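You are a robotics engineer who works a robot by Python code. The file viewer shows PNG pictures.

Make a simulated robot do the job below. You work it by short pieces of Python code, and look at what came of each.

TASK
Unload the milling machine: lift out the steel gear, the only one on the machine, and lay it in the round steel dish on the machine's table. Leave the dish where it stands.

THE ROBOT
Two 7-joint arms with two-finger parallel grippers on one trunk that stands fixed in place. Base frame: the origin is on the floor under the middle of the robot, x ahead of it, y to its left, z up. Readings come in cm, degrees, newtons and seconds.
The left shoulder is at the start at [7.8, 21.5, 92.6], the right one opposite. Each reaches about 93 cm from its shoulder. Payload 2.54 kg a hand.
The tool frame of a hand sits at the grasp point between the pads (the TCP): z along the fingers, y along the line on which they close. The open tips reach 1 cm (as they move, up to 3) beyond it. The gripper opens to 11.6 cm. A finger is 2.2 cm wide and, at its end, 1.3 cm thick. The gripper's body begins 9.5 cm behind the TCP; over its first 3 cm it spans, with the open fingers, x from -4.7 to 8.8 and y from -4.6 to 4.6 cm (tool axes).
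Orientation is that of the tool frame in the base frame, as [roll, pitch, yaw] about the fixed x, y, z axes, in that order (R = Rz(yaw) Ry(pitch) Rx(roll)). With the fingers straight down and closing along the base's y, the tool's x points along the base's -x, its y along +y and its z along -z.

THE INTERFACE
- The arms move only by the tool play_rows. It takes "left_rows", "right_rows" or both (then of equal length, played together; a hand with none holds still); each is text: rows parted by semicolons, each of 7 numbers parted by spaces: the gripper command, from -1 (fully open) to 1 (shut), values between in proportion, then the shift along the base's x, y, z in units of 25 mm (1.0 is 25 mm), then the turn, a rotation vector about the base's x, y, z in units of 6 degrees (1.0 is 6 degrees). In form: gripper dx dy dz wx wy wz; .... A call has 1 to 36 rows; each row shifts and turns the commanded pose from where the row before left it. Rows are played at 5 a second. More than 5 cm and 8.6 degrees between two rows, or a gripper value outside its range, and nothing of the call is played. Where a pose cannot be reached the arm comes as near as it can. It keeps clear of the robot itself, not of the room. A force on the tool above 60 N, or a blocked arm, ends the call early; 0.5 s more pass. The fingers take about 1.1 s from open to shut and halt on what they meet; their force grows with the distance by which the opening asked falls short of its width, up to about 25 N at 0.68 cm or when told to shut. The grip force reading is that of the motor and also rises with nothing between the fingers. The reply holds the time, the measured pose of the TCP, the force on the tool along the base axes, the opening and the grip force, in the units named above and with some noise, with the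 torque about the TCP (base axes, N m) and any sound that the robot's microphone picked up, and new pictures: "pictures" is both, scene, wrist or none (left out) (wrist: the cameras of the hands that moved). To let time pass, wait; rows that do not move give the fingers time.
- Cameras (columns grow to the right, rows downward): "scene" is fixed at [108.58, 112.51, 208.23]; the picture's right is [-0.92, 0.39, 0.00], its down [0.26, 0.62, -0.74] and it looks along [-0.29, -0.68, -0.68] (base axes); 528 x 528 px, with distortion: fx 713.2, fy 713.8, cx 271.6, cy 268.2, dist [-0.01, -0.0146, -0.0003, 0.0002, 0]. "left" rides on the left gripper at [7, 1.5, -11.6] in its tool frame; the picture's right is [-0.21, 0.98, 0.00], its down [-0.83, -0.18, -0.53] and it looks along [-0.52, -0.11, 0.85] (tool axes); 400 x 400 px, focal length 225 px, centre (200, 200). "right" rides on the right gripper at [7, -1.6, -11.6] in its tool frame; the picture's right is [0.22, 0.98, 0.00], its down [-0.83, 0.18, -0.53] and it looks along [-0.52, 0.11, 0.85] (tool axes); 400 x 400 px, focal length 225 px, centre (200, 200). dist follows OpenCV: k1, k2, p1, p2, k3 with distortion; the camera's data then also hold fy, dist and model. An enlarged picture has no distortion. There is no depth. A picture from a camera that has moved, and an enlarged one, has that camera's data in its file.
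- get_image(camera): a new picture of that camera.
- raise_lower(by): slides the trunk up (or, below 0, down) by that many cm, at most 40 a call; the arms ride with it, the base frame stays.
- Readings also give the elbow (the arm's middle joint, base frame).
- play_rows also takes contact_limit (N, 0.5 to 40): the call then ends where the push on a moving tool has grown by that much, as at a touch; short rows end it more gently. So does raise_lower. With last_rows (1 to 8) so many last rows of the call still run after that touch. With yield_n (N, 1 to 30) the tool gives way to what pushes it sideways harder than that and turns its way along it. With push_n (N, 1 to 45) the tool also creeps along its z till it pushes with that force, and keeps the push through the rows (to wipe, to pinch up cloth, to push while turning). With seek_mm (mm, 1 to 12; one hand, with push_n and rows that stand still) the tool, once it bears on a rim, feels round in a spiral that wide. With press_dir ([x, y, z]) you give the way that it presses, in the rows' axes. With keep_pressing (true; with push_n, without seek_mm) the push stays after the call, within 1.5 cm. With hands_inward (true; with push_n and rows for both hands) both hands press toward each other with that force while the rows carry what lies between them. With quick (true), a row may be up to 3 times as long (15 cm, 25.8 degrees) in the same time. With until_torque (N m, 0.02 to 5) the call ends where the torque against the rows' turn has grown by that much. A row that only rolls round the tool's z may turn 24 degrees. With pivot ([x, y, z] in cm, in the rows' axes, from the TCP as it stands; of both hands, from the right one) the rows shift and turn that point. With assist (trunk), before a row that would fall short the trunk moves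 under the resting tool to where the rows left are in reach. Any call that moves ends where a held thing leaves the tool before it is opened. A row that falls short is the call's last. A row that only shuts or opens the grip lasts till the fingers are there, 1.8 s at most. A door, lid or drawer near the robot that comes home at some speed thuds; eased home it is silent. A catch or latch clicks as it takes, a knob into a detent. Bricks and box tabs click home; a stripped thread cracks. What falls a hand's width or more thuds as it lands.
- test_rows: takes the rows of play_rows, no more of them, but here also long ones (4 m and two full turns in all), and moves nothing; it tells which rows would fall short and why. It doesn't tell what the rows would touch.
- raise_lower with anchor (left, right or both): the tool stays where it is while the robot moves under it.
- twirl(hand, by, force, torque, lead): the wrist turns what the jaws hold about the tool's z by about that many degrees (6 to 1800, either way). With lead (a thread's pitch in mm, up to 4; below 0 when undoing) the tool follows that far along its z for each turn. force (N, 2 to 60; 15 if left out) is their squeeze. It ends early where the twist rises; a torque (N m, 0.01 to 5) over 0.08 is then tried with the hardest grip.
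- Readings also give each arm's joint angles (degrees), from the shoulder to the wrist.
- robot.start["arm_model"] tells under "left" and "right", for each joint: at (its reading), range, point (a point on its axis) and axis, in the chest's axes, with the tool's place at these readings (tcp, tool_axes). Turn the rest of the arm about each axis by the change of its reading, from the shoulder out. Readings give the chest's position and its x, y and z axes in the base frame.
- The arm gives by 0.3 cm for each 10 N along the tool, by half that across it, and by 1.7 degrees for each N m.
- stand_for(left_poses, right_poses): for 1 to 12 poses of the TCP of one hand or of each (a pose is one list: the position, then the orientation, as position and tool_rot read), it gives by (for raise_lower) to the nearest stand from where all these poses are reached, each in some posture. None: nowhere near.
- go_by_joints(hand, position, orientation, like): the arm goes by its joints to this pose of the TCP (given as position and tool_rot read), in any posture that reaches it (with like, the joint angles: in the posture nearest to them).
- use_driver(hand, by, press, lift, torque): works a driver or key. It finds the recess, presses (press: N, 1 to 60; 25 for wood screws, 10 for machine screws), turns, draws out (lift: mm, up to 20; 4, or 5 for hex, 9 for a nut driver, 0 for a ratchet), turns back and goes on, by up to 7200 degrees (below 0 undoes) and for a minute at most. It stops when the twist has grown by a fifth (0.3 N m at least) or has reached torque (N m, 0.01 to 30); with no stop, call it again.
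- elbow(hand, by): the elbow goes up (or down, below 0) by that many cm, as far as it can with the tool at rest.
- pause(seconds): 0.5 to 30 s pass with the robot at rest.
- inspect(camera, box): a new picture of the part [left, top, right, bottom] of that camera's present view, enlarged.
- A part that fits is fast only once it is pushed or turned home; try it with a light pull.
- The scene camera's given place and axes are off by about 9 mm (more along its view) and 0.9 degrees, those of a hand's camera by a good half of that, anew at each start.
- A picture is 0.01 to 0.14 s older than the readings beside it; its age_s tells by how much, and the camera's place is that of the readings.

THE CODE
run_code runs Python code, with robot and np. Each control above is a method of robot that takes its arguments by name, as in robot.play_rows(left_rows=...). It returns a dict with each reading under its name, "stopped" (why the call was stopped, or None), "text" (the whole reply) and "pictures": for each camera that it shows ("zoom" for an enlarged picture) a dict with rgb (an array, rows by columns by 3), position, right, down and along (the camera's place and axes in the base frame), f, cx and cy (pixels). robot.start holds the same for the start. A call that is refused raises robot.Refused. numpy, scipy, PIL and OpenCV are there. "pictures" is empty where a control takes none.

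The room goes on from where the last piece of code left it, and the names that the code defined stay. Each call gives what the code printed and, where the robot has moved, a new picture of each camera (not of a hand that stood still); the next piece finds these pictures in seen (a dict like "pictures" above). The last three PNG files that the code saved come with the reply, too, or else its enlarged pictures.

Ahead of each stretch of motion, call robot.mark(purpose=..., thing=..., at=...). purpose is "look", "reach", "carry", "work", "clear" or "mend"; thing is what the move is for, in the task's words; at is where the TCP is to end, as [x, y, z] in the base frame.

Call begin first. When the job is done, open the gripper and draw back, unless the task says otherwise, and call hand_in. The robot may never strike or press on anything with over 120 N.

Request:
begin()

```text
The code runs in /workdir/runs/start0.
time: 0.0
left_position: [40.84, 25.51, 111.57]
left_tool_rot: [-180.0, 0.0, -179.9]
left_ft_force: [0.0, 0.4, -0.5]
left_torque: [0.0, 0.01, 0.02]
left_grip_width: 11.61
left_finger_force: 0.0
left_joint angles: [-9.5, 143.8, 44.0, 84.0, 145.0, -111.6, 32.3]
left_elbow: [13.99, 41.22, 121.08]
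right_position: [30.37, -13.67, 113.98]
right_tool_rot: [179.8, 0.1, 179.8]
right_ft_force: [-0.4, -0.2, 0.7]
right_torque: [0.01, -0.02, -0.01]
right_grip_width: 11.64
right_finger_force: 0.1
right_joint angles: [165.3, 34.9, -107.0, 92.1, -26.5, 115.2, -117.1]
right_elbow: [16.08, -39.81, 121.41]
trunk travel left (down, up): [-16.3, 12.6]
chest position: [4.78, -0.0, 92.62]
chest axes: [[1.0, 0.0, 0.0], [0.0, 1.0, 0.0], [0.0, 0.0, 1.0]]
at 0 s; pictures: scene, right, left
```

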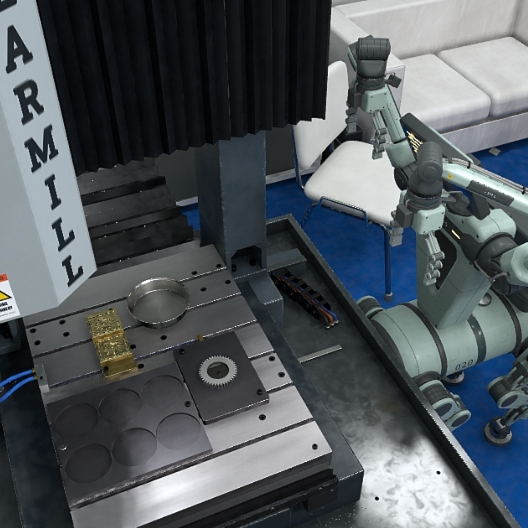

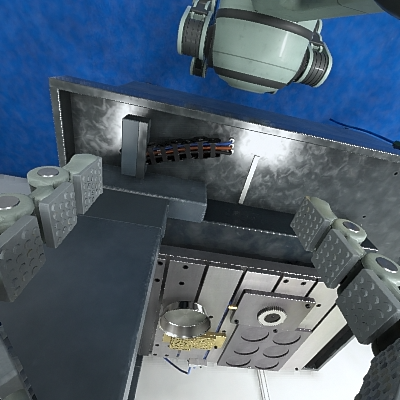

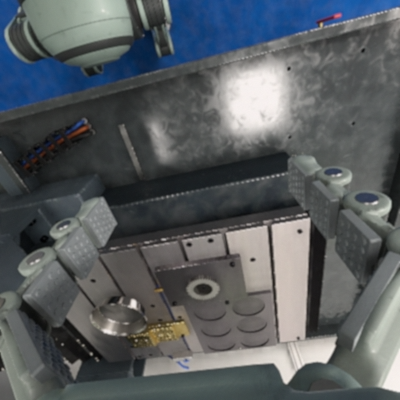

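```python
print(robot.start.keys())
for k,v in robot.start['pictures'].items():
    print(k,{a:b for a,b in v.items() if a!='rgb'})
print(robot.start['arm_model'])
a=robot.inspect(camera='scene',box=[160,320,280,440])
b=robot.inspect(camera='scene',box=[100,240,220,360])
c=robot.inspect(camera='left',box=[160,250,240,330])
for r in (a,b,c):
    print(r['text'])
    print({k:{a:b for a,b in v.items() if a!='rgb'} for k,v in r['pictures'].items()})
```

```text
dict_keys(['stopped', 'text', 'time', 'left_position', 'left_tool_rot', 'left_ft_force', 'left_torque', 'left_grip_width', 'left_finger_force', 'left_joint angles', 'left_elbow', 'right_position', 'right_tool_rot', 'right_ft_force', 'right_torque', 'right_grip_width', 'right_finger_force', 'right_joint angles', 'right_elbow', 'trunk travel left (down, up)', 'chest position', 'chest axes', 'pictures', 'arm_model'])
scene {'position': array([108.58, 112.51, 208.23]), 'right': array([-0.9213,  0.3888,  0.    ]), 'down': array([ 0.2633,  0.6239, -0.7358]), 'along': array([-0.286 , -0.6779, -0.6772]), 'f': 713.2, 'cx': 271.6, 'cy': 268.2, 'fy': 713.8, 'dist': array([-0.01  , -0.0146, -0.0003,  0.0002,  0.    ]), 'model': 'radial', 'age_s': 0.121}
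right {'position': array([ 23.32, -15.24, 125.43]), 'right': array([-0.2129,  0.9771,  0.001 ]), 'down': array([0.8257, 0.1794, 0.5349]), 'along': array([ 0.5224,  0.1147, -0.845 ]), 'f': 224.6, 'cx': 200.0, 'cy': 200.0, 'age_s': 0.105}
left {'position': array([ 33.77,  27.01, 123.13]), 'right': array([ 2.129e-01,  9.771e-01, -4.000e-04]), 'down': array([ 0.8255, -0.1796,  0.5351]), 'along': array([ 0.5228, -0.1142, -0.8448]), 'f': 224.6, 'cx': 200.0, 'cy': 200.0, 'age_s': 0.123}
{'left': {'at': [-9.48, 143.79, 44.03, 83.96, 144.96, -111.59, 32.26], 'range': [[-66.0, 170.0], [-23.0, 147.0], [-147.0, 147.0], [2.0, 144.0], [-164.0, 164.0], [-115.0, 115.0], [-172.0, 172.0]], 'point': [[3.0, 15.06, 0.0], [3.0, 21.5, 0.0], [4.4, 27.7, 8.36], [9.21, 41.05, 28.43], [17.86, 36.96, 33.96], [36.05, 25.5, 42.48], [36.05, 25.5, 36.98]], 'axis': [[0.0, -1.0, 0.0], [0.9863, 0.0, -0.1648], [-0.1329, -0.5907, -0.7958], [0.6156, 0.5801, -0.5334], [-0.7865, 0.4956, -0.3687], [-0.533, -0.8461, -0.0003], [-0.0007, 0.0001, 1.0]], 'slides': [False, False, False, False, False, False, False], 'tcp': [36.06, 25.5, 18.98], 'tool_axes': [[-1.0, -0.0008, -0.0007], [-0.0008, 1.0, -0.0001], [0.0007, -0.0001, -1.0]]}, 'right': {'at': [165.31, 34.93, -106.98, 92.09, -26.53, 115.16, -117.14], 'range': [[-66.0, 170.0], [-23.0, 147.0], [-147.0, 147.0], [2.0, 144.0], [-164.0, 164.0], [-115.0, 115.0], [-172.0, 172.0]], 'point': [[3.0, -15.06, 0.0], [3.0, -21.5, 0.0], [5.18, -27.51, 8.33], [11.12, -39.97, 28.67], [16.06, -32.31, 34.93], [25.62, -13.71, 44.79], [25.62, -13.7, 39.29]], 'axis': [[0.0, -1.0, 0.0], [0.9673, 0.0, -0.2535], [0.2078, -0.5726, 0.7931], [-0.8828, 0.2394, 0.4042], [0.4135, 0.8045, 0.4265], [-0.8895, 0.457, 0.0003], [0.0004, 0.0014, -1.0]], 'slides': [False, False, False, False, False,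 False, False], 'tcp': [25.63, -13.67, 21.29], 'tool_axes': [[-1.0, 0.0009, -0.0004], [0.0009, 1.0, 0.0014], [0.0004, 0.0014, -1.0]]}}
4.40 times; it has an f, cx and cy of its own
{'zoom': {'position': array([108.58, 112.51, 208.23]), 'right': array([-0.9213,  0.3888,  0.    ]), 'down': array([ 0.2633,  0.6239, -0.7358]), 'along': array([-0.286 , -0.6779, -0.6772]), 'f': 3134.7, 'cx': 491.0, 'cy': -227.6, 'age_s': 0.121}}
4.39 times; it has an f, cx and cy of its own
{'zoom': {'position': array([108.58, 112.51, 208.23]), 'right': array([-0.9213,  0.3888,  0.    ]), 'down': array([ 0.2633,  0.6239, -0.7358]), 'along': array([-0.286 , -0.6779, -0.6772]), 'f': 3132.5, 'cx': 754.5, 'cy': 124.1, 'age_s': 0.121}}
5.00 times; it has an f, cx and cy of its own
{'zoom': {'position': array([ 33.77,  27.01, 123.13]), 'right': array([ 2.129e-01,  9.771e-01, -4.000e-04]), 'down': array([ 0.8255, -0.1796,  0.5351]), 'along': array([ 0.5228, -0.1142, -0.8448]), 'f': 1123.0, 'cx': 200.0, 'cy': -250.0, 'age_s': 0.123}}
at 0 s; pictures: 002_zoom.png, 003_zoom.png, 004_zoom.png
```

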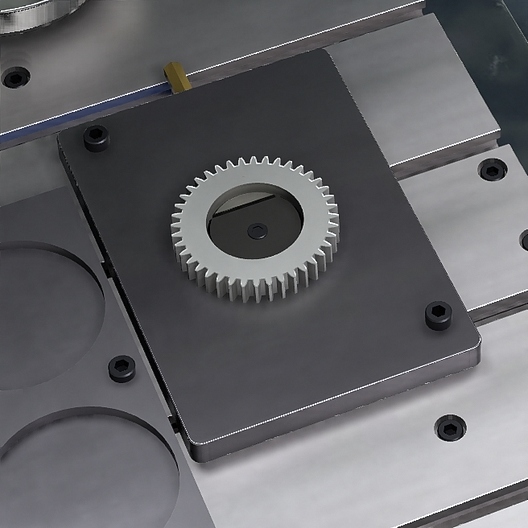

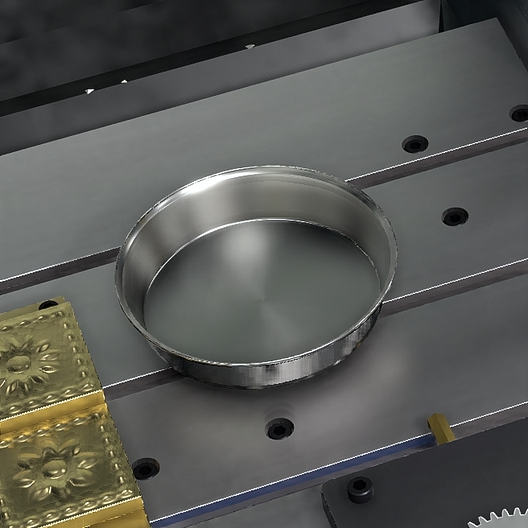

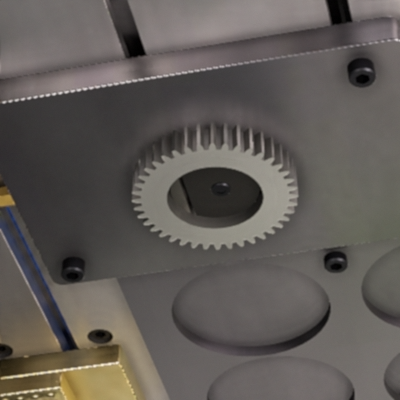

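```python
S_g=a['pictures']['zoom'];S_d=b['pictures']['zoom'];L_g=c['pictures']['zoom']
R_g=robot.inspect(camera='right',box=[232,277,312,357])['pictures']['zoom']
R_d=robot.inspect(camera='right',box=[145,280,225,360])['pictures']['zoom']
L_d=robot.inspect(camera='left',box=[80,275,160,355])['pictures']['zoom']
```

```text
at 0 s; pictures: 005_zoom.png, 006_zoom.png, 007_zoom.png
```

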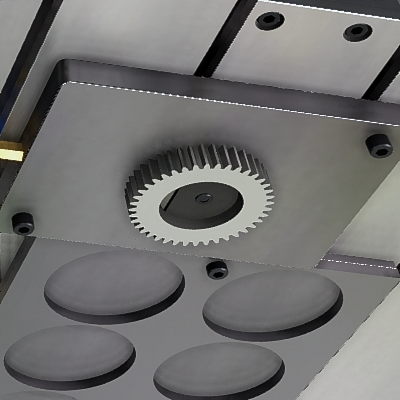

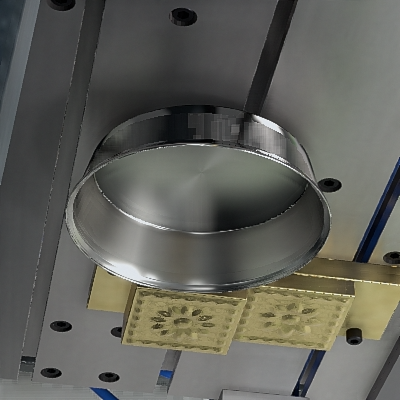

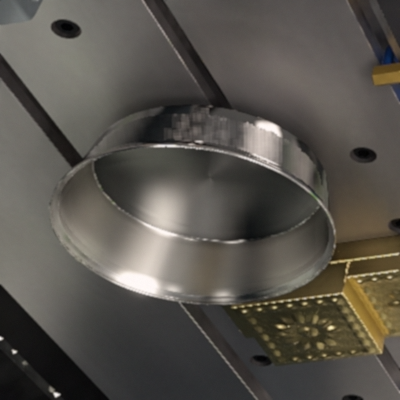

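```python
def ray(P,u,v):
    d=P['along']+P['right']*(u-P['cx'])/P['f']+P['down']*(v-P['cy'])/P.get('fy',P['f'])
    return np.array(P['position'],float),d/np.linalg.norm(d)
def tri(*obs):
    A=np.zeros((3,3));B=np.zeros(3)
    rs=[ray(*o) for o in obs]
    for p,d in rs:
        M=np.eye(3)-np.outer(d,d);A+=M;B+=M@p
    x=np.linalg.solve(A,B)
    return x.round(2),[round(float(np.linalg.norm(np.cross(x-p,d))),2) for p,d in rs]
def onz(P,u,v,z):
    p,d=ray(P,u,v);return (p+d*(z-p[2])/d[2]).round(2)
def proj(P,x):
    d=np.array(x,float)-P['position'];w=d@P['along']
    return np.array([P['cx']+P['f']*(d@P['right'])/w,P['cy']+P.get('fy',P['f'])*(d@P['down'])/w])
pts={'gear top':((S_g,255,221),(L_g,215,197),(R_g,202,205)),
'screw':((S_g,258,231),(L_g,221,188),(R_g,204,199)),
'boltA':((S_g,96,134),(L_g,72,272),(R_g,21,228)),
'boltB':((S_g,438,311),(L_g,362,76),(R_g,381,151)),
'boltC':((S_g,121,365),(L_g,336,265),(R_g,218,273)),
'dish rim':((S_d,256,265),(L_d,193,224),(R_d,199,217))}
for k,o in pts.items():
    print(k,tri(*o),'| LR',tri(o[1],o[2]),'| SL',tri(o[0],o[1]),'| SR',tri(o[0],o[2]))
```

```text
gear top (array([80.83, 18.08, 88.71]), [0.41, 0.62, 0.63]) | LR (array([79.21, 17.83, 89.73]), [0.17, 0.17]) | SL (array([81.11, 17.51, 88.05]), [0.09, 0.09]) | SR (array([81.14, 18.59, 88.94]), [0.29, 0.29])
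screw (array([80.83, 18.37, 88.28]), [0.38, 0.62, 0.61]) | LR (array([79.28, 18.11, 89.28]), [0.21, 0.21]) | SL (array([81.08, 17.82, 87.61]), [0.08, 0.08]) | SR (array([81.14, 18.87, 88.52]), [0.25, 0.25])
boltA (array([86.27,  9.16, 88.07]), [0.3, 0.57, 0.5]) | LR (array([84.91,  9.12, 88.88]), [0.25, 0.25]) | SL (array([86.47,  8.61, 87.46]), [0.09, 0.09]) | SR (array([86.56,  9.58, 88.29]), [0.13, 0.13])
boltB (array([74.48, 26.23, 88.19]), [0.44, 0.62, 0.68]) | LR (array([72.89, 25.74, 89.34]), [0.17, 0.17]) | SL (array([74.75, 25.73, 87.47]), [0.04, 0.04]) | SR (array([74.79, 26.76, 88.45]), [0.35, 0.35])
boltC (array([89.37, 22.91, 87.6 ]), [0.36, 0.68, 0.67]) | LR (array([87.39, 22.47, 88.74]), [0.23, 0.23]) | SL (array([89.66, 22.37, 86.93]), [0.1, 0.1]) | SR (array([89.65, 23.45, 87.91]), [0.25, 0.25])
dish rim (array([86.99, -6.21, 89.83]), [0.33, 0.57, 0.46]) | LR (array([85.61, -5.96, 90.59]), [0.15, 0.15]) | SL (array([87.2 , -6.9 , 89.29]), [0.16, 0.16]) | SR (array([87.3 , -5.84, 89.94]), [0.14, 0.14])
at 0 s; pictures: none, as the robot has not moved
```

```python
S_h=robot.inspect(camera='scene',box=[360,170,490,300])['pictures']['zoom']
S_h2=robot.inspect(camera='scene',box=[310,35,440,165])['pictures']['zoom']
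S_c=robot.inspect(camera='scene',box=[0,30,340,370])['pictures']['zoom']
```

```text
at 0 s; pictures: 008_zoom.png, 009_zoom.png, 010_zoom.png
```

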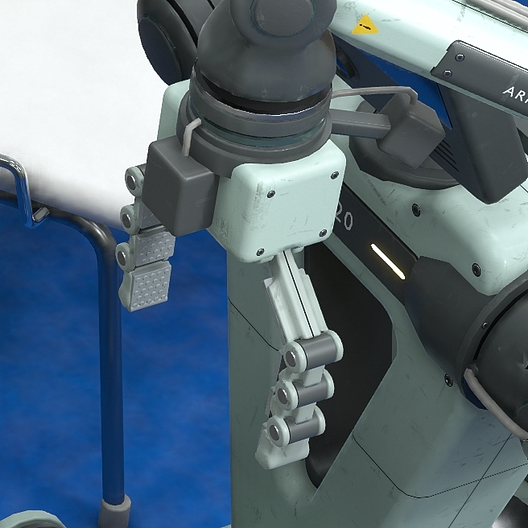

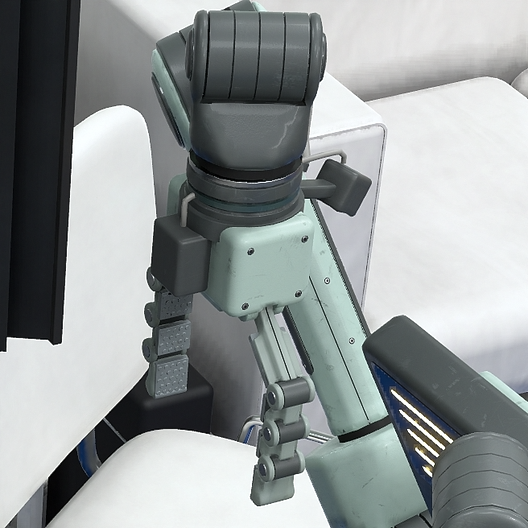

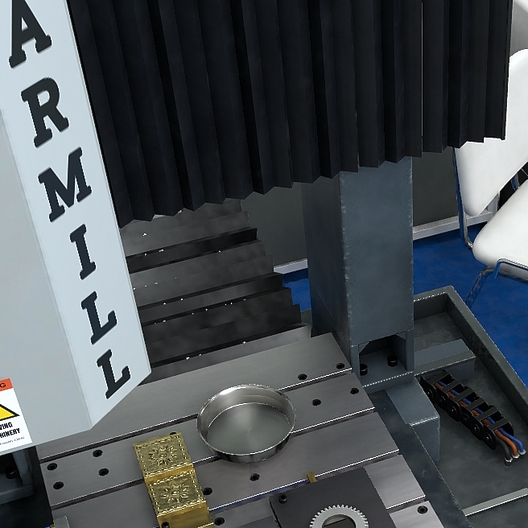

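```python
S0=robot.start['pictures']['scene'];L0=robot.start['pictures']['left'];R0=robot.start['pictures']['right']
from PIL import Image, ImageDraw
import cv2
for n,(u,v) in {'col corner':(227,253),'col right':(266,243),'col back':(200,245),'table c1':(213,243),'table c2':(331,451),'table c3':(23,317)}.items():
    print(n,[onz(S0,u,v,z) for z in (86,90)])
def ony(P,u,v,y):
    p,d=ray(P,u,v);return (p+d*(y-p[1])/d[1]).round(1)
for n,(u,v) in {'bellow r':(326,119),'bellow l':(80,172),'head corner':(96,268),'head c2':(57,305)}.items():
    print(n,[ony(S0,u,v,y) for y in (-20,-10,0,10,20,30)])
Image.fromarray(R0['rgb']).resize((1000,1000),Image.LANCZOS).save('r0.png')
Image.fromarray(L0['rgb']).resize((1000,1000),Image.LANCZOS).save('l0.png')
Image.fromarray(S0['rgb']).resize((1056,1056),Image.LANCZOS).save('s0.png')
```

```text
col corner [array([ 65.35, -19.69,  86.  ]), array([ 66.76, -15.37,  90.  ])]
col right [array([ 54.51, -19.43,  86.  ]), array([ 56.28, -15.12,  90.  ])]
col back [array([ 70.77, -25.42,  86.  ]), array([ 72.01, -20.91,  90.  ])]
table c1 [array([ 67.36, -24.86,  86.  ]), array([ 68.71, -20.36,  90.  ])]
table c2 [array([66.88, 43.92, 86.  ]), array([68.25, 46.17, 90.  ])]
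table c3 [array([117.51, -16.99,  86.  ]), array([117.22, -12.75,  90.  ])]
bellow r [array([ 38.6, -20. , 119.2]), array([ 43.9, -10. , 125.9]), array([ 49.1,   0. , 132.6]), array([ 54.4,  10. , 139.3]), array([ 59.7,  20. , 146. ]), array([ 65. ,  30. , 152.8])]
bellow l [array([ 97.3, -20. , 119.8]), array([ 98.1, -10. , 126.5]), array([ 99. ,  -0. , 133.2]), array([ 99.8,  10. , 139.8]), array([100.7,  20. , 146.5]), array([101.5,  30. , 153.2])]
head corner [array([ 98.4, -20. ,  92.3]), array([ 99.2, -10. , 101. ]), array([100. ,   0. , 109.8]), array([100.7,  10. , 118.5]), array([101.5,  20. , 127.3]), array([102.3,  30. , 136. ])]
head c2 [array([109.4, -20. ,  84. ]), array([109.3, -10. ,  93.4]), array([109.3,   0. , 102.7]), array([109.2,  10. , 112.1]), array([109.2,  20. , 121.5]), array([109.1,  30. , 130.9])]
at 0 s; pictures: r0.png, l0.png, s0.png
```

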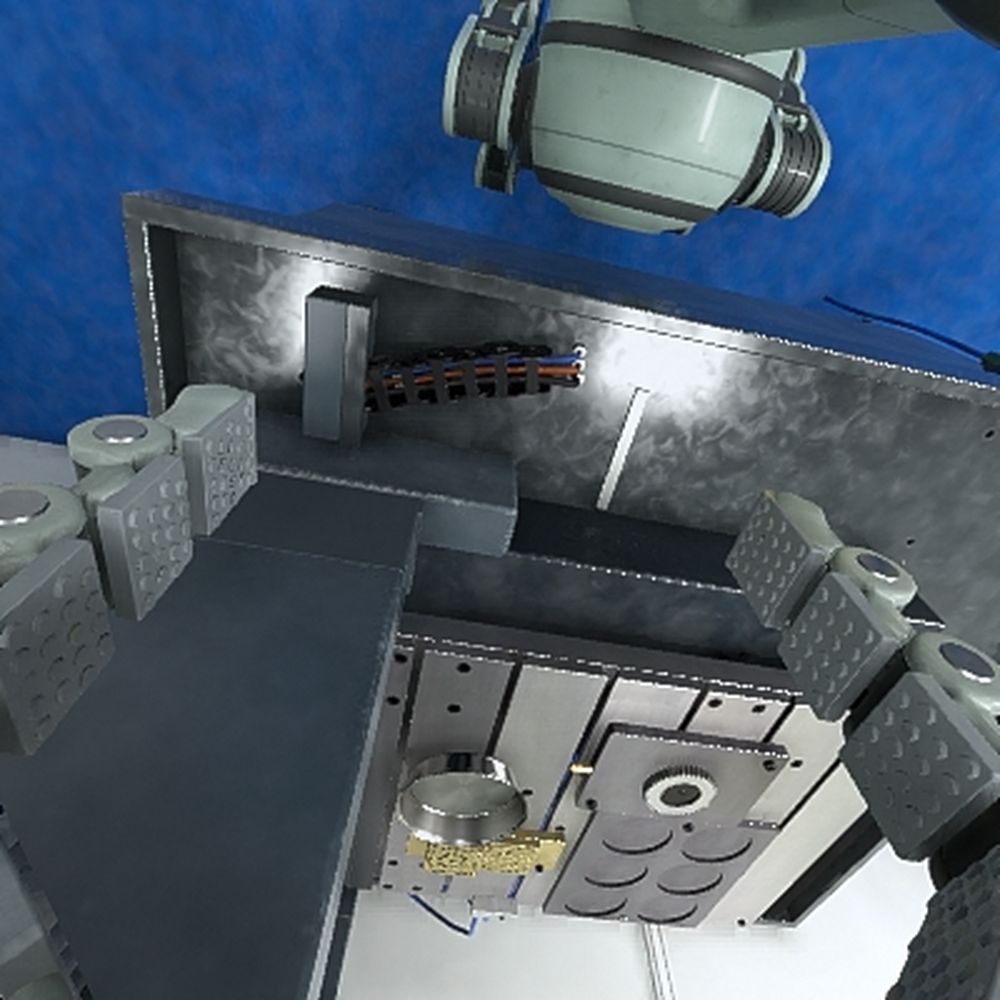

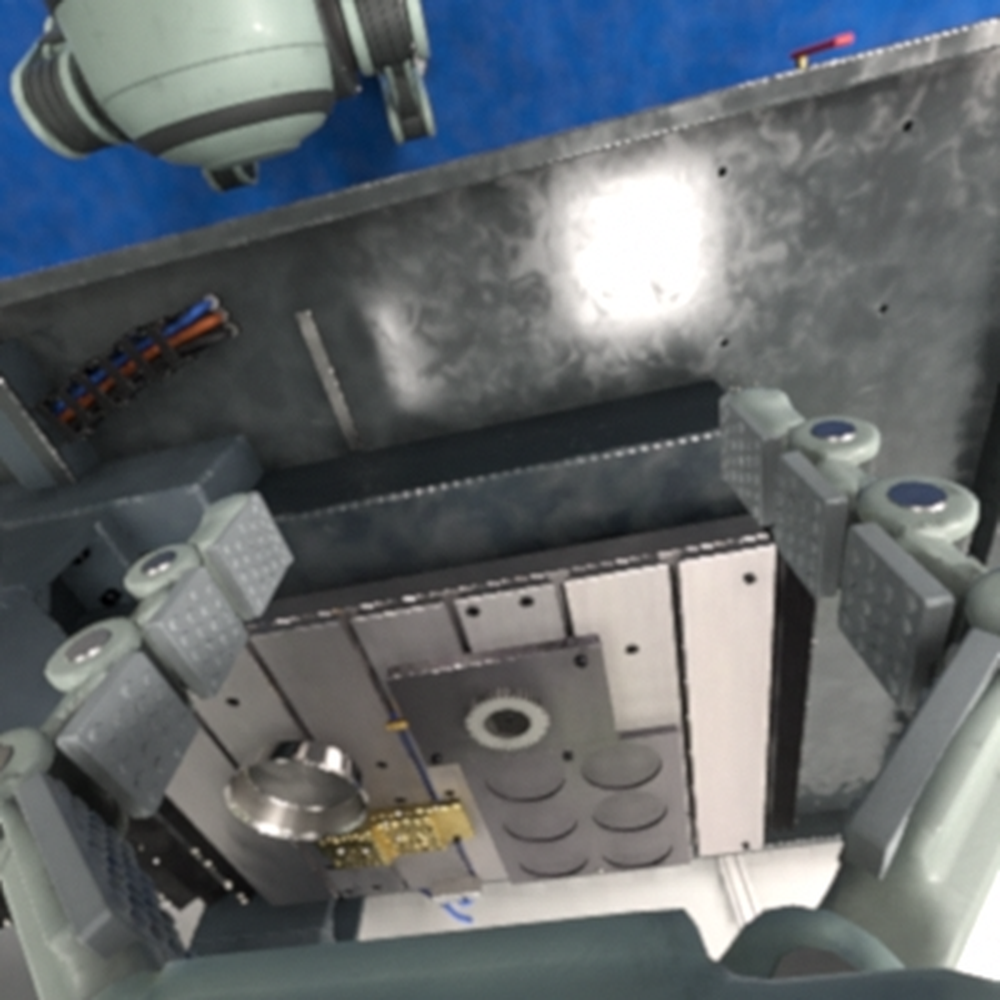

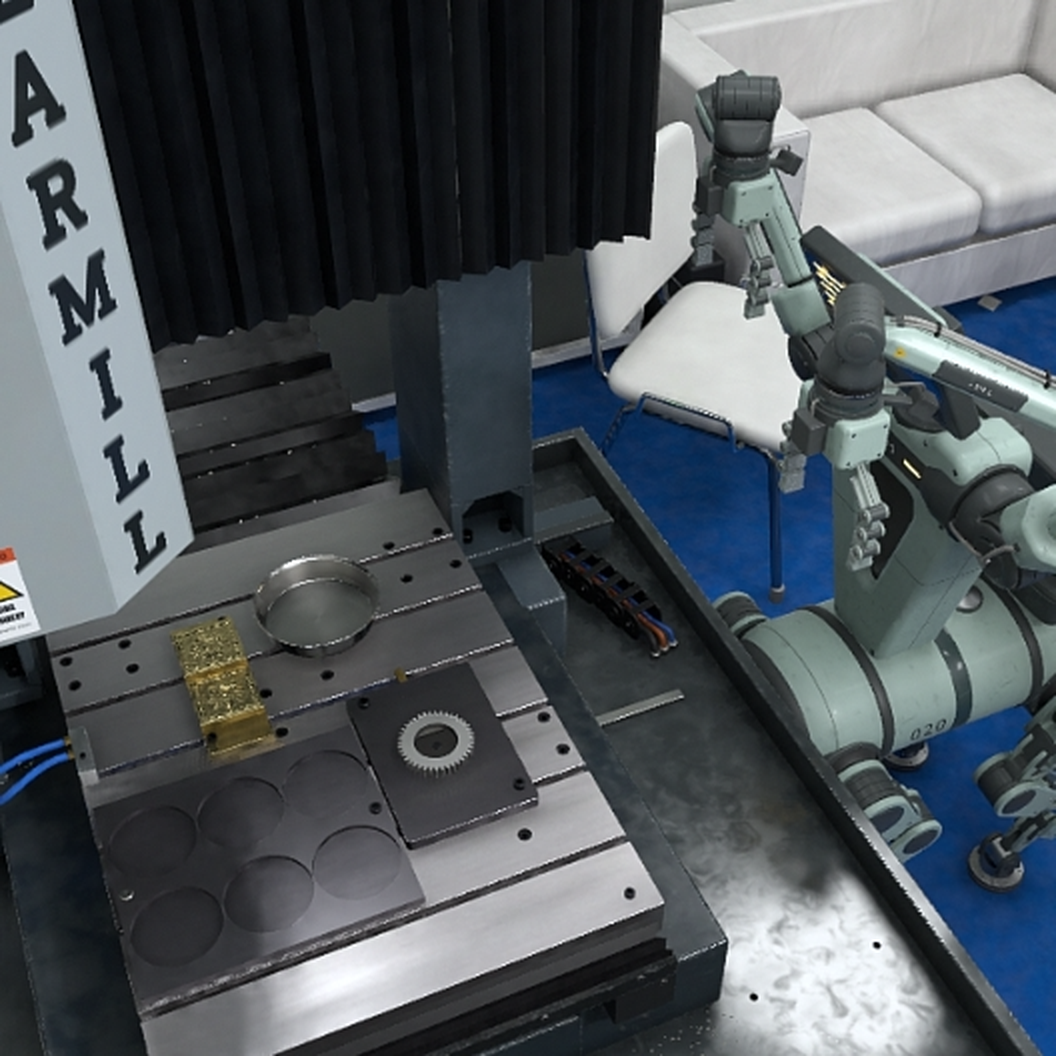

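```python
from scipy.optimize import least_squares
from scipy.spatial.transform import Rotation as Rot
def circ(P,uv,z):
    q=np.array([onz(P,u,v,z)[:2] for u,v in uv])
    r=least_squares(lambda p:np.linalg.norm(q-p[:2],axis=1)-p[2],[*q.mean(0),5])
    return r.x.round(2),np.abs(r.fun).max().round(2)
rimS=[(114,275),(398,255),(260,165),(250,366),(150,342),(350,182),(160,201),(360,325)]
botS=[(144,305),(262,218),(380,280),(190,240),(330,230),(160,268)]
print('rim',circ(S_d,rimS,89.8))
for z in (85.5,86,86.5,87): print('bot',z,circ(S_d,botS,z))
rimR=[(65,215),(331,215),(200,143),(195,293),(100,265),(300,268),(110,158),(290,168)]
botR=[(94,180),(130,216),(200,233),(270,220),(308,187)]
print('rimR',circ(R_d,rimR,90.2))
for z in (86,86.5,87,87.5): print('bot',z,circ(R_d,botR,z))
am=robot.start['arm_model']
def fk(q,hand='left',chest=np.array([4.78,0,92.62])):
    m=am[hand];R=np.eye(3);t=np.zeros(3);P=[]
    for i in range(7):
        ax=np.array(m['axis'][i]);ax/=np.linalg.norm(ax);p=np.array(m['point'][i])
        P.append(R@p+t+chest)
        Ri=Rot.from_rotvec(ax*np.radians(q[i]-m['at'][i])).as_matrix()
        t=t+R@(p-Ri@p);R=R@Ri
    return R@np.array(m['tcp'])+t+chest,R@np.array(m['tool_axes']).T,P
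def ori(lean,yaw,flip=False):
    R0_=np.diag([-1.,1,-1]) if not flip else np.diag([1.,-1,-1])
    return Rot.from_euler('z',yaw,degrees=True).as_matrix()@Rot.from_euler('y',-lean,degrees=True).as_matrix()@R0_
def eul(R): return Rot.from_matrix(R).as_euler('xyz',degrees=True).round(2).tolist()
for lean in (25,30,35,38,40,42,45,50):
    l=robot.stand_for(left_poses=[[80.5,18,88.2]+eul(ori(lean,-3)),[87,-6.3,87.3]+eul(ori(lean,-19))])
    r=robot.stand_for(right_poses=[[80.5,18,88.2]+eul(ori(lean,28)),[87,-6.3,87.3]+eul(ori(lean,11))])
    print(lean,l['text'],'|',r['text'])
```

```text
rim (array([87.22, -6.34,  7.54]), np.float64(0.07))
bot 85.5 (array([87.01, -7.72,  6.43]), np.float64(0.12))
bot 86 (array([87.09, -7.23,  6.4 ]), np.float64(0.11))
bot 86.5 (array([87.18, -6.75,  6.37]), np.float64(0.11))
bot 87 (array([87.27, -6.25,  6.35]), np.float64(0.11))
rimR (array([87.21, -5.79,  7.67]), np.float64(0.17))
bot 86 (array([89.37, -5.41,  6.7 ]), np.float64(0.03))
bot 86.5 (array([88.53, -5.54,  6.62]), np.float64(0.03))
bot 87 (array([87.69, -5.66,  6.53]), np.float64(0.03))
bot 87.5 (array([86.85, -5.78,  6.45]), np.float64(0.03))
25 by: None | by: None
30 by: None | by: None
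35 by: None | by: None
38 by: None | by: None
40 by: None | by: None
42 by: None | by: None
45 by: None | by: None
50 by: None | by: 10.0
at 0 s; pictures: scene
```

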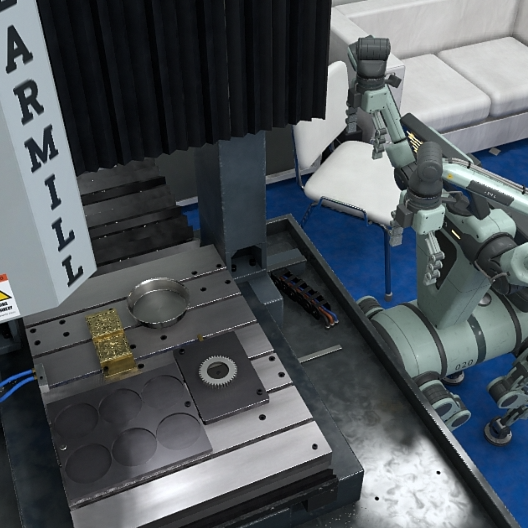

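```python
for h in ('left','right'):
    q=np.array(am[h]['at']);
    for e in (2,5,10,15,20,30):
        q[3]=e;p,R,P=fk(q,h);print(h,e,np.linalg.norm(P[5]-P[1]).round(2),end='; ')
    print()
for lean in (15,20,25,30,35,38,40,42,45,48,50,52,55,60,65):
    o=[]
    for h,p,y in (('left',[80.5,18,88.2],-3),('left',[87,-6.3,87.3],-19),('right',[80.5,18,88.2],28),('right',[87,-6.3,87.3],11)):
        o.append(robot.stand_for(**{h+'_poses':[p+eul(ori(lean,y))]})['text'])
    print(lean,o)
```

```text
left 2 69.05; left 5 69.1; left 10 69.08; left 15 68.93; left 20 68.64; left 30 67.68; 
right 2 69.06; right 5 69.1; right 10 69.08; right 15 68.93; right 20 68.64; right 30 67.68; 
15 ['by: None', 'by: None', 'by: None', 'by: None']
20 ['by: 10.0', 'by: None', 'by: None', 'by: None']
25 ['by: 10.0', 'by: None', 'by: None', 'by: None']
30 ['by: 10.0', 'by: None', 'by: None', 'by: None']
35 ['by: 10.0', 'by: None', 'by: None', 'by: None']
38 ['by: 10.0', 'by: None', 'by: None', 'by: None']
40 ['by: 10.0', 'by: None', 'by: None', 'by: 10.0']
42 ['by: 10.0', 'by: None', 'by: None', 'by: 10.0']
45 ['by: 10.0', 'by: None', 'by: None', 'by: 10.0']
48 ['by: 10.0', 'by: None', 'by: 10.0', 'by: 10.0']
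50 ['by: 0.0', 'by: None', 'by: 10.0', 'by: 10.0']
52 ['by: 0.0', 'by: 10.0', 'by: 10.0', 'by: 10.0']
55 ['by: 0.0', 'by: 0.0', 'by: 10.0', 'by: 0.0']
60 ['by: 0.0', 'by: 0.0', 'by: 0.0', 'by: 0.0']
65 ['by: 0.0', 'by: 0.0', 'by: 0.0', 'by: 0.0']
at 0 s; pictures: scene
```

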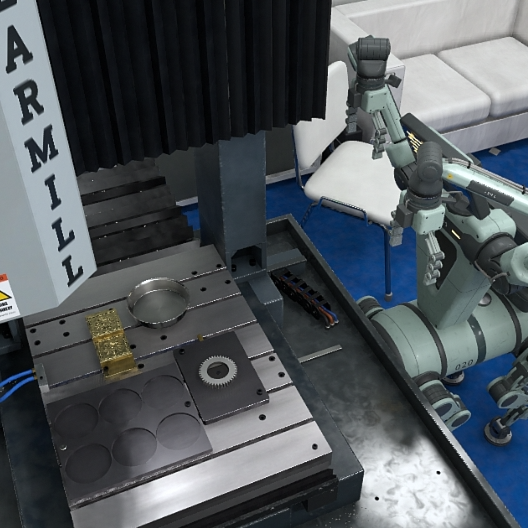

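```python
def R_of(e): return Rot.from_euler('xyz',e,degrees=True).as_matrix()
def row(g,dp,rv): return '%.3f %.4f %.4f %.4f %.4f %.4f %.4f'%(g,*(np.array(dp)/2.5),*(np.degrees(rv)/6))
def long_rows(p0,R0_,poses,g=-1):
    out=[]
    for p,R in poses:
        out.append(row(g,np.array(p)-p0,Rot.from_matrix(R@R0_.T).as_rotvec()));p0=np.array(p,float);R0_=R
    return '; '.join(out)
pL=np.array(robot.start['left_position']);RL=R_of(robot.start['left_tool_rot'])
for lean in (40,44,46,48,50,52,55):
    r=robot.test_rows(left_rows=long_rows(pL,RL,[([74,18,96],ori(lean,-3)),([80.5,18,88.2],ori(lean,-3)),([80.5,18,94],ori(lean,-3)),([87,-6.3,94],ori(lean,-19)),([87,-6.3,87.3],ori(lean,-19))]))
    print(lean,r['text'])
```

```text
40 left hand would fall short: row 2, 3, 4, 5 (row 2: joint 1, 2 at its end (1 is at the shoulder); short by 3.9 cm and 0.0 degrees; the last pose is in reach with the trunk moved by 10.0 cm; with assist the robot looks for a place from which the rows are in reach)
44 left hand would fall short: row 2, 3, 4, 5 (row 2: joint 1, 2 at its end (1 is at the shoulder); short by 1.3 cm and 0.0 degrees; another posture of the arm reaches the last pose; with assist the robot looks for a place from which the rows are in reach)
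46 left hand would fall short: row 2, 3, 4, 5 (row 2: joint 1, 2 at its end (1 is at the shoulder); short by 0.5 cm and 0.0 degrees; another posture of the arm reaches the last pose; with assist the robot looks for a place from which the rows are in reach)
48 left hand would fall short: row 3, 4, 5 (row 3: joint 1, 2 at its end (1 is at the shoulder); short by 1.0 cm and 0.0 degrees; another posture of the arm reaches the last pose; with assist the robot looks for a place from which the rows are in reach)
50 left hand would fall short: row 4, 5 (row 4: joint 1, 2 at its end (1 is at the shoulder); short by 24.6 cm and 15.0 degrees; another posture of the arm reaches the last pose; with assist the robot looks for a place from which the rows are in reach)
52 left hand would fall short: row 4, 5 (row 4: joint 1, 2 at its end (1 is at the shoulder); short by 23.8 cm and 15.0 degrees; another posture of the arm reaches the last pose; with assist the robot looks for a place from which the rows are in reach)
55 left hand would fall short: row 4, 5 (row 4: joint 1, 2 at its end (1 is at the shoulder); short by 22.8 cm and 14.0 degrees; another posture of the arm reaches the last pose; with assist the robot looks for a place from which the rows are in reach)
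at 0 s; pictures: scene
```

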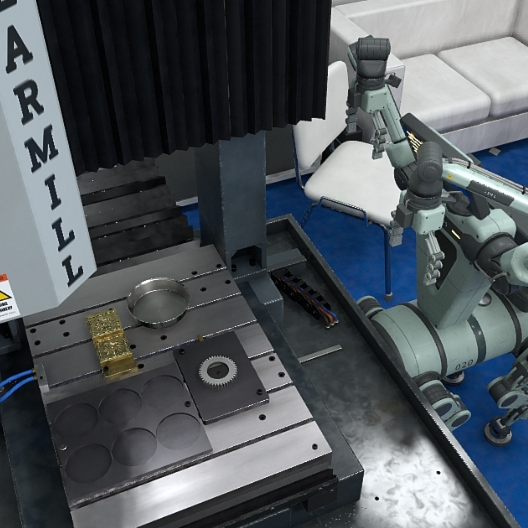

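```python
q0=np.array(robot.start['left_joint angles']);rng=np.array(am['left']['range'])
def ik(p,R,seed,chest,w=1e-3,elb=None):
    def f(q):
        pp,RR,P=fk(q,'left',chest)
        return np.r_[pp-p,np.degrees(Rot.from_matrix(RR@R.T).as_rotvec())*0.3,w*(q-seed)]
    r=least_squares(f,np.clip(seed,rng[:,0]+1,rng[:,1]-1),bounds=(rng[:,0],rng[:,1]))
    return r.x,np.linalg.norm(r.fun[:6])
ch=np.array([4.78,0,103.6])
np.set_printoptions(suppress=True,precision=2,linewidth=150)
for flip in (False,True):
  for j3 in (-120,-90,-60,-30,0):
    for s56 in ((100,-50),(-80,50)):
      best=None
      for j7 in (-120,0,120):
        q,e=ik(np.array([72,18.5,97.]),ori(45,-3,flip),np.array([100,20,j3,70,*s56,j7]),ch)
        if e<0.05 and (best is None or abs(q[6]-j7)<best[1]): best=(q,abs(q[6]-j7))
      if best is None: continue
      q=best[0]
      path=np.array([fk(q0+(q-q0)*t,'left',ch)[0] for t in np.linspace(0,1,21)])
      d=path[-1]-path[0];d/=np.linalg.norm(d)
      dev=np.linalg.norm(np.cross(path-path[0],d),axis=1).max()
      print(flip,q.round(0),'elbow',fk(q,'left',ch)[2][3].round(0),'dev',dev.round(1),'mid',path[10].round(0),'minz',path[:,2].min().round(1))
# finger outline in the tool frame (right camera is sharp)
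def tool_pt(P,p,R,u,v,axis,val):
    o,d=ray(P,u,v);o=R.T@(o-p);d=R.T@d
    return (o+d*(val-o[axis])/d[axis]).round(2)
pR=np.array(robot.start['right_position']);RR_=R_of(robot.start['right_tool_rot'])
for n,(u,v),s in [('tip near L',(254,392),-1),('tip far L',(257,478),-1),('pad1 base near L',(201,430),-1),('pad1 base far L',(210,535),-1),('tip near R',(768,495),1),('tip far R',(727,563),1),('pad1 base near R',(820,557),1),('pad1 base far R',(770,628),1)]:
    print(n,tool_pt(R0,pR,RR_,u/2.5,v/2.5,1,s*5.82))
for n,(u,v) in [('k1 L',(120,431)),('k2 L',(15,507)),('k1 R',(877,566)),('k2 R',(967,661)),('k1 out L',(68,438)),('tip back L',(190,386))]:
    print(n,[tool_pt(R0,pR,RR_,u/2.5,v/2.5,0,x) for x in (1.1,1.3,1.5)])
```

```text
False [ 128.   38. -127.   97.   79.  -48.   62.] elbow [ 31.  42. 120.] dev 33.6 mid [52. 50. 96.] minz 90.9
False [ 124.   41. -121.   97. -104.   52. -119.] elbow [ 31.  43. 118.] dev 52.5 mid [ 61.  70. 119.] minz 96.5
False [105.  45. -94.  97.  66. -66.  55.] elbow [ 33.  45. 110.] dev 35.3 mid [48. 55. 98.] minz 91.2
False [ 111.   44. -103.   97. -111.   62. -123.] elbow [ 33.  45. 113.] dev 51.1 mid [ 60.  70. 124.] minz 96.6
False [ 92.  44. -76.  97.  59. -75.  50.] elbow [ 34.  45. 105.] dev 35.8 mid [47. 55. 99.] minz 91.0
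False [  99.   45.  -86.   97. -118.   71. -127.] elbow [ 34.  45. 108.] dev 49.7 mid [ 59.  68. 128.] minz 96.5
False [ 80.  41. -60.  97.  52. -83.  45.] elbow [ 35.  43. 100.] dev 36.1 mid [47. 56. 99.] minz 90.5
False [  87.   43.  -70.   97. -124.   78. -131.] elbow [ 35.  44. 103.] dev 48.4 mid [ 59.  66. 130.] minz 96.4
False [ 71.  35. -46.  97.  44. -90.  38.] elbow [36. 40. 95.] dev 36.6 mid [47. 56. 99.] minz 89.8
False [  78.   40.  -57.   97. -130.   84. -136.] elbow [35. 43. 99.] dev 47.5 mid [ 59.  64. 132.] minz 96.2
True [ 124.   40. -121.   97.   76.  -52. -119.] elbow [ 31.  43. 118.] dev 34.0 mid [51. 52. 96.] minz 91.0
True [ 128.   38. -127.   97. -101.   48.   62.] elbow [ 31.  42. 120.] dev 52.8 mid [ 62.  70. 117.] minz 96.4
True [ 111.   44. -103.   97.   69.  -62. -123.] elbow [ 33.  45. 113.] dev 35.0 mid [49. 54. 98.] minz 91.2
True [ 105.   45.  -94.   97. -114.   66.   55.] elbow [ 33.  45. 110.] dev 50.4 mid [ 59.  69. 126.] minz 96.5
True [  99.   45.  -86.   97.   63.  -71. -127.] elbow [ 34.  45. 108.] dev 35.6 mid [48. 55. 99.] minz 91.2
True [  92.   44.  -76.   97. -121.   75.   50.] elbow [ 34.  45. 105.] dev 48.9 mid [ 59.  66. 129.] minz 96.4
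True [  87.   43.  -70.   97.   56.  -78. -131.] elbow [ 35.  44. 103.] dev 35.9 mid [47. 56. 99.] minz 90.9
True [  80.   41.  -60.   97. -128.   83.   45.] elbow [ 35.  43. 100.] dev 47.7 mid [ 59.  64. 131.] minz 96.2
True [  78.   40.  -57.   97.   50.  -84. -136.] elbow [35. 43. 99.] dev 36.2 mid [47. 56. 99.] minz 90.4
True [  71.   35.  -46.   97. -136.   90.   38.] elbow [36. 40. 95.] dev 46.9 mid [ 59.  62. 132.] minz 96.1
tip near L [ 1.46 -5.82  0.1 ]
tip far L [-0.82 -5.82  0.22]
pad1 base near L [ 1.73 -5.82 -2.41]
pad1 base far L [-0.67 -5.82 -2.33]
tip near R [ 1.79  5.82 -0.6 ]
tip far R [-0.31  5.82 -0.49]
pad1 base near R [ 1.87  5.82 -2.97]
pad1 base far R [-0.11  5.82 -2.9 ]
k1 L [array([ 1.1 , -7.53, -1.93]), array([ 1.3 , -7.32, -2.25]), array([ 1.5 , -7.12, -2.57])]
k2 L [array([ 1.1 , -7.56, -4.55]), array([ 1.3 , -7.36, -4.78]), array([ 1.5 , -7.15, -5.02])]
k1 R [array([ 1.1 ,  8.36, -1.62]), array([ 1.3 ,  8.03, -1.95]), array([ 1.5 ,  7.69, -2.29])]
k2 R [array([ 1.1 ,  8.48, -4.34]), array([ 1.3 ,  8.14, -4.58]), array([ 1.5 ,  7.81, -4.82])]
k1 out L [array([ 1.1 , -8.1 , -2.48]), array([ 1.3 , -7.88, -2.79]), array([ 1.5 , -7.66, -3.09])]
tip back L [array([ 1.1 , -7.36,  0.49]), array([ 1.3 , -7.17,  0.09]), array([ 1.5 , -6.97, -0.31])]
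at 0 s; pictures: none, as the robot has not moved
```

```python
from scipy.optimize import minimize
def segdist(path):
    a,b=path[0],path[-1];d=b-a;t=np.clip((path-a)@d/(d@d),0,1)
    return np.linalg.norm(path-a-np.outer(t,d),axis=1).max()
def ang(A,B): return np.degrees(np.linalg.norm(Rot.from_matrix(A@B.T).as_rotvec()))
def plan_via(q0,ch,goal,Rg,seeds):
    def ev(q):
        F=[fk(q0+(q-q0)*t,'left',ch) for t in np.linspace(0,1,9)]
        path=np.array([f[0] for f in F])
        L=np.linalg.norm(np.diff(path,axis=0),axis=1).sum()+np.linalg.norm(goal-path[-1])
        A=sum(ang(F[i][1],F[i+1][1]) for i in range(8))+ang(F[-1][1],Rg)
        return L,A,segdist(path),min(path[0,2],path[-1,2])-path[:,2].min(),path,F[-1]
    def cost(q):
        L,A,dev,sink,path,_=ev(q)
        return L+0.2*A+max(0,dev-16)**2+2*max(0,sink-3)**2+max(0,98-path[:,2].min())**2
    bd=[(r[0]+8,r[1]-8) for r in rng];bd[1]=(0,68);bd[0]=(60,150)
    out=[]
    for s in seeds:
        r=minimize(cost,s,bounds=bd,method='L-BFGS-B',options={'maxiter':40,'eps':1e-3})
        L,A,dev,sink,path,F=ev(r.x)
        print(r.x.round(0),'L',L.round(1),'A',round(A),'dev',dev.round(1),'sink',sink.round(1),'end',F[0].round(1),eul(F[1]),'mid',path[4].round(0));out.append(r.x)
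    return out
import time;t=time.time()
ch=np.array([4.78,0,104.6])
o=plan_via(q0,ch,np.array([74,18.3,96.]),ori(43,-3),[np.array([110,55,-100,120,80,-60,60.])])
qa,e=ik(pL,RL,q0,ch);print(qa,e)
o=plan_via(qa,ch,np.array([74,18.3,96.]),ori(43,-3),[np.array([110,55,-100,120,80,-60,60.])])
print(time.time()-t)
```

```text
[  60.   68.   -1.  130.   92. -107.   43.] L 74.1 A 66 dev 14.8 sink 1.2 end [ 43.8  30.1 110.5] [-169.49, 44.32, 177.69] mid [ 36.  42. 114.]
[-10.05 134.87  39.6  105.09 139.18 -96.82  38.65] 0.00013001942256228016
[  60.   68.   -8.  132.   86. -107.   45.] L 60.9 A 54 dev 11.2 sink 2.0 end [ 45.4  30.  107.2] [-175.11, 41.93, 177.23] mid [ 39.  39. 107.]
0.70981764793396
at 0 s; pictures: none, as the robot has not moved
```

```python
robot.mark(purpose='reach',thing='steel gear',at=[79.6,18.1,90.0])
r=robot.raise_lower(by=12,anchor='both')
print(r['text'])
```

```text
time: 2.4
left_position: [40.9, 25.5, 111.56]
left_tool_rot: [-180.0, 0.1, -179.8]
left_ft_force: [-0.5, 0.7, 0.1]
left_torque: [0.03, -0.02, 0.02]
left_grip_width: 11.61
left_finger_force: 0.0
left_joint angles: [-10.0, 134.9, 39.4, 105.2, 139.2, -96.6, 38.6]
left_elbow: [13.9, 45.44, 129.63]
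right_position: [30.34, -13.68, 113.95]
right_tool_rot: [179.8, 0.1, 179.8]
right_ft_force: [-0.7, 0.1, 0.3]
right_torque: [0.03, 0.01, -0.01]
right_grip_width: 11.64
right_finger_force: 0.1
right_joint angles: [162.5, 42.9, -110.3, 114.8, -31.0, 99.4, -112.8]
right_elbow: [16.52, -44.12, 129.98]
trunk travel left (down, up): [-28.3, 0.6]
chest position: [4.83, -0.07, 104.5]
chest axes: [[1.0, 0.0, 0.0002], [0.0, 1.0, 0.0], [-0.0002, 0.0, 1.0]]
at 2 s; pictures: scene
```

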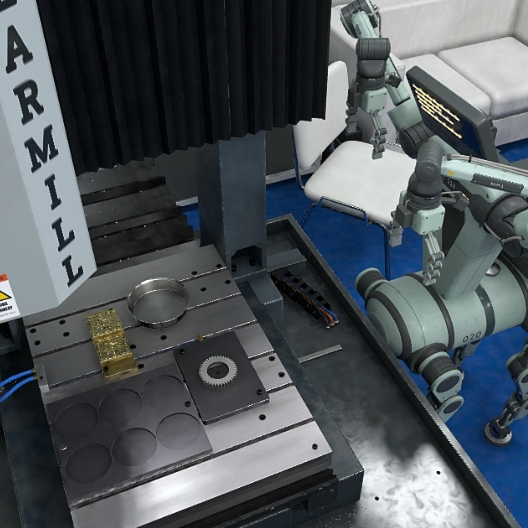

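```python
q0=np.array(r['left_joint angles']);ch=np.array(r['chest position'])
def sim(q,poses,n=8):
    p0,R0_,_=fk(q,'left',ch)
    for p,R in poses:
        p=np.array(p,float);rv=Rot.from_matrix(R@R0_.T).as_rotvec();em=0
        for t in np.linspace(0,1,n+1)[1:]:
            q,e=ik(p0+(p-p0)*t,Rot.from_rotvec(rv*t).as_matrix()@R0_,q,ch);em=max(em,e)
        P=fk(q,'left',ch)[2]
        print('   ',p,q.round(0),'elbow',P[3].round(0),'wrist',P[5].round(0),round(em,2));p0,R0_=p,R
plan=[([74,18.3,96],ori(43,-3)),([79.6,18,90],ori(43,-3)),([79.6,18,95],ori(43,-3)),([87,-6.3,94],ori(43,-19)),([87,-6.3,89],ori(43,-19))]
for pv in ([46,29,107],[50,28,106],[54,27,104],[58,26,102],[62,24,100],[72,19,97]):
    for seed in ([60,65,-10,125,86,-105,45],[80,60,-45,120,86,-90,50]):
        q,e=ik(np.array(pv,float),ori(43,-3),np.array(seed,float),ch)
        path=np.array([fk(q0+(q-q0)*t,'left',ch)[0] for t in np.linspace(0,1,21)])
        print(pv,q.round(0),'dev',segdist(path).round(1),'minz',path[:,2].min().round(1),'mid',path[10].round(0))
        if pv[0]==50: sim(q,plan)
```

```text
[46, 29, 107] [  66.   64.  -16.  134.   80. -112.   49.] dev 13.4 minz 104.0 mid [ 39.  40. 106.]
[46, 29, 107] [ 85.  76. -39. 134.  86. -98.  50.] dev 13.7 minz 104.4 mid [ 39.  40. 107.]
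[50, 28, 106] [  67.   59.  -21.  130.   73. -110.   46.] dev 16.2 minz 102.3 mid [ 40.  42. 105.]
    [74.  18.3 96. ] [ 70.  32. -45.  92.  43. -89.  36.] elbow [37. 39. 95.] wrist [ 58.  19. 113.] 0.0
    [79.6 18.  90. ] [ 68.  28. -48.  79.  39. -78.  32.] elbow [38. 36. 94.] wrist [ 64.  19. 107.] 0.0
    [79.6 18.  95. ] [ 73.  27. -47.  77.  41. -82.  30.] elbow [39. 36. 96.] wrist [ 64.  19. 112.] 0.0
    [87.  -6.3 94. ] [ 88. -10. -50.  25.  44. -61.  12.] elbow [ 42.  14. 104.] wrist [ 72.  -1. 111.] 0.0
    [87.  -6.3 89. ] [ 82.  -9. -52.  28.  42. -58.  13.] elbow [ 42.  15. 101.] wrist [ 72.  -1. 106.] 0.0
[50, 28, 106] [ 83.  71. -43. 130.  79. -97.  50.] dev 16.2 minz 102.8 mid [ 40.  42. 105.]
    [74.  18.3 96. ] [ 80.  38. -61.  92.  52. -81.  43.] elbow [ 36.  42. 100.] wrist [ 58.  19. 113.] 0.0
    [79.6 18.  90. ] [ 76.  33. -63.  79.  48. -72.  38.] elbow [38. 39. 98.] wrist [ 64.  19. 107.] 0.0
    [79.6 18.  95. ] [ 81.  32. -62.  77.  51. -76.  37.] elbow [ 38.  38. 101.] wrist [ 64.  19. 112.] 0.0
    [87.  -6.3 94. ] [ 90.  -8. -63.  25.  55. -59.  14.] elbow [ 42.  15. 105.] wrist [ 72.  -1. 111.] 0.0
    [87.  -6.3 89. ] [ 85.  -7. -64.  28.  53. -56.  16.] elbow [ 42.  15. 102.] wrist [ 72.  -1. 106.] 0.0
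[54, 27, 104] [  65.   56.  -26.  126.   66. -107.   44.] dev 18.1 minz 100.1 mid [ 42.  43. 103.]
[54, 27, 104] [ 81.  66. -47. 126.  73. -94.  49.] dev 18.0 minz 100.6 mid [ 42.  43. 104.]
[58, 26, 102] [  65.   52.  -30.  121.   60. -103.   42.] dev 20.0 minz 97.9 mid [ 44.  44. 102.]
[58, 26, 102] [ 80.  62. -51. 121.  67. -91.  48.] dev 19.8 minz 98.4 mid [ 44.  44. 102.]
[62, 24, 100] [  65.   47.  -35.  115.   54. -100.   41.] dev 22.2 minz 95.5 mid [ 46.  46. 100.]
[62, 24, 100] [ 79.  56. -55. 115.  62. -89.  48.] dev 21.8 minz 96.1 mid [ 46.  45. 100.]
[72, 19, 97] [ 70.  35. -44.  96.  44. -91.  37.] dev 27.8 minz 90.8 mid [50. 49. 97.]
[72, 19, 97] [ 81.  42. -62.  96.  54. -82.  45.] dev 26.9 minz 91.4 mid [50. 48. 97.]
at 2 s; pictures: none, as the robot has not moved
```

```python
robot.mark(purpose='reach',thing='steel gear',at=[79.6,18.1,90.0])
r=robot.go_by_joints(hand='left',position=[50,28,106],orientation=eul(ori(43,-3)),like=[83,71,-43,130,79,-97,50])
print(r['text'])
pL=np.array(r['left_position']);RL=R_of(r['left_tool_rot'])
for lean in (39,41,43,45):
    pl=[([74,18.3,96],ori(lean,-3)),([79.6,18,90],ori(lean,-3)),([79.6,18,95],ori(lean,-3)),([87,-6.3,94],ori(lean,-19)),([87,-6.3,89],ori(lean,-19))]
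    print(lean,robot.test_rows(left_rows=long_rows(pL,RL,pl))['text'])
```

```text
time: 6.5
left_position: [50.04, 28.07, 105.97]
left_tool_rot: [-179.8, 43.1, 177.1]
left_ft_force: [-0.4, 0.7, -0.9]
left_torque: [0.02, 0.03, 0.0]
left_grip_width: 11.61
left_finger_force: 0.0
left_joint angles: [86.9, 72.0, -47.3, 129.9, 80.0, -95.1, 50.2]
left_elbow: [20.41, 54.44, 105.41]
right_position: [30.36, -13.67, 113.97]
right_tool_rot: [179.8, 0.1, 179.8]
right_ft_force: [0.5, 0.0, 0.0]
right_torque: [0.0, 0.0, 0.0]
right_grip_width: 11.64
right_finger_force: 0.1
right_joint angles: [162.6, 42.9, -110.5, 114.8, -30.9, 99.3, -112.9]
right_elbow: [16.58, -43.82, 130.53]
trunk travel left (down, up): [-28.3, 0.6]
chest position: [4.77, -0.03, 104.61]
chest axes: [[1.0, -0.0001, 0.0001], [0.0001, 1.0, -0.0001], [-0.0001, 0.0001, 1.0]]
39 left hand would fall short: row 4 (row 4: the arm is stretched; short by 0.5 cm and 0.0 degrees; another posture of the arm reaches the last pose; with assist the robot looks for a place from which the rows are in reach)
41 every row is in reach
43 every row is in reach
45 every row is in reach
at 6 s; pictures: scene, left
```

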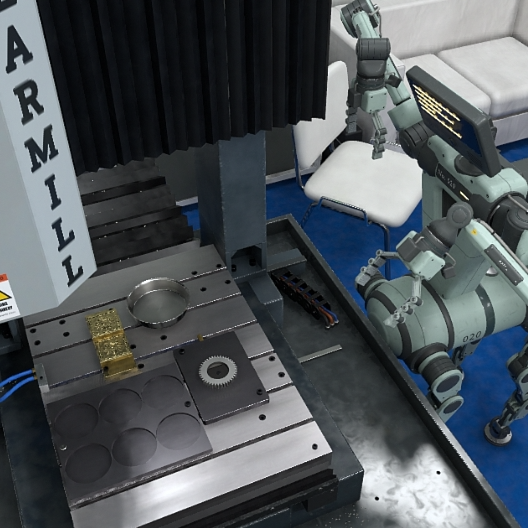

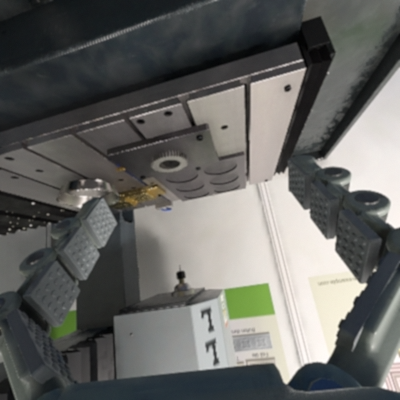

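```python
st1=r;L1=seen['left']
L1_g=robot.inspect(camera='left',box=[115,105,225,215])['pictures']['zoom']
L1_d=robot.inspect(camera='left',box=[50,160,120,230])['pictures']['zoom']
R1=robot.get_image(camera='right')['pictures']['right']
S1_h=robot.inspect(camera='scene',box=[350,220,460,330])['pictures']['zoom']
```

```text
at 6 s; pictures: 105_zoom.png, 106_zoom.png, 108_zoom.png
```

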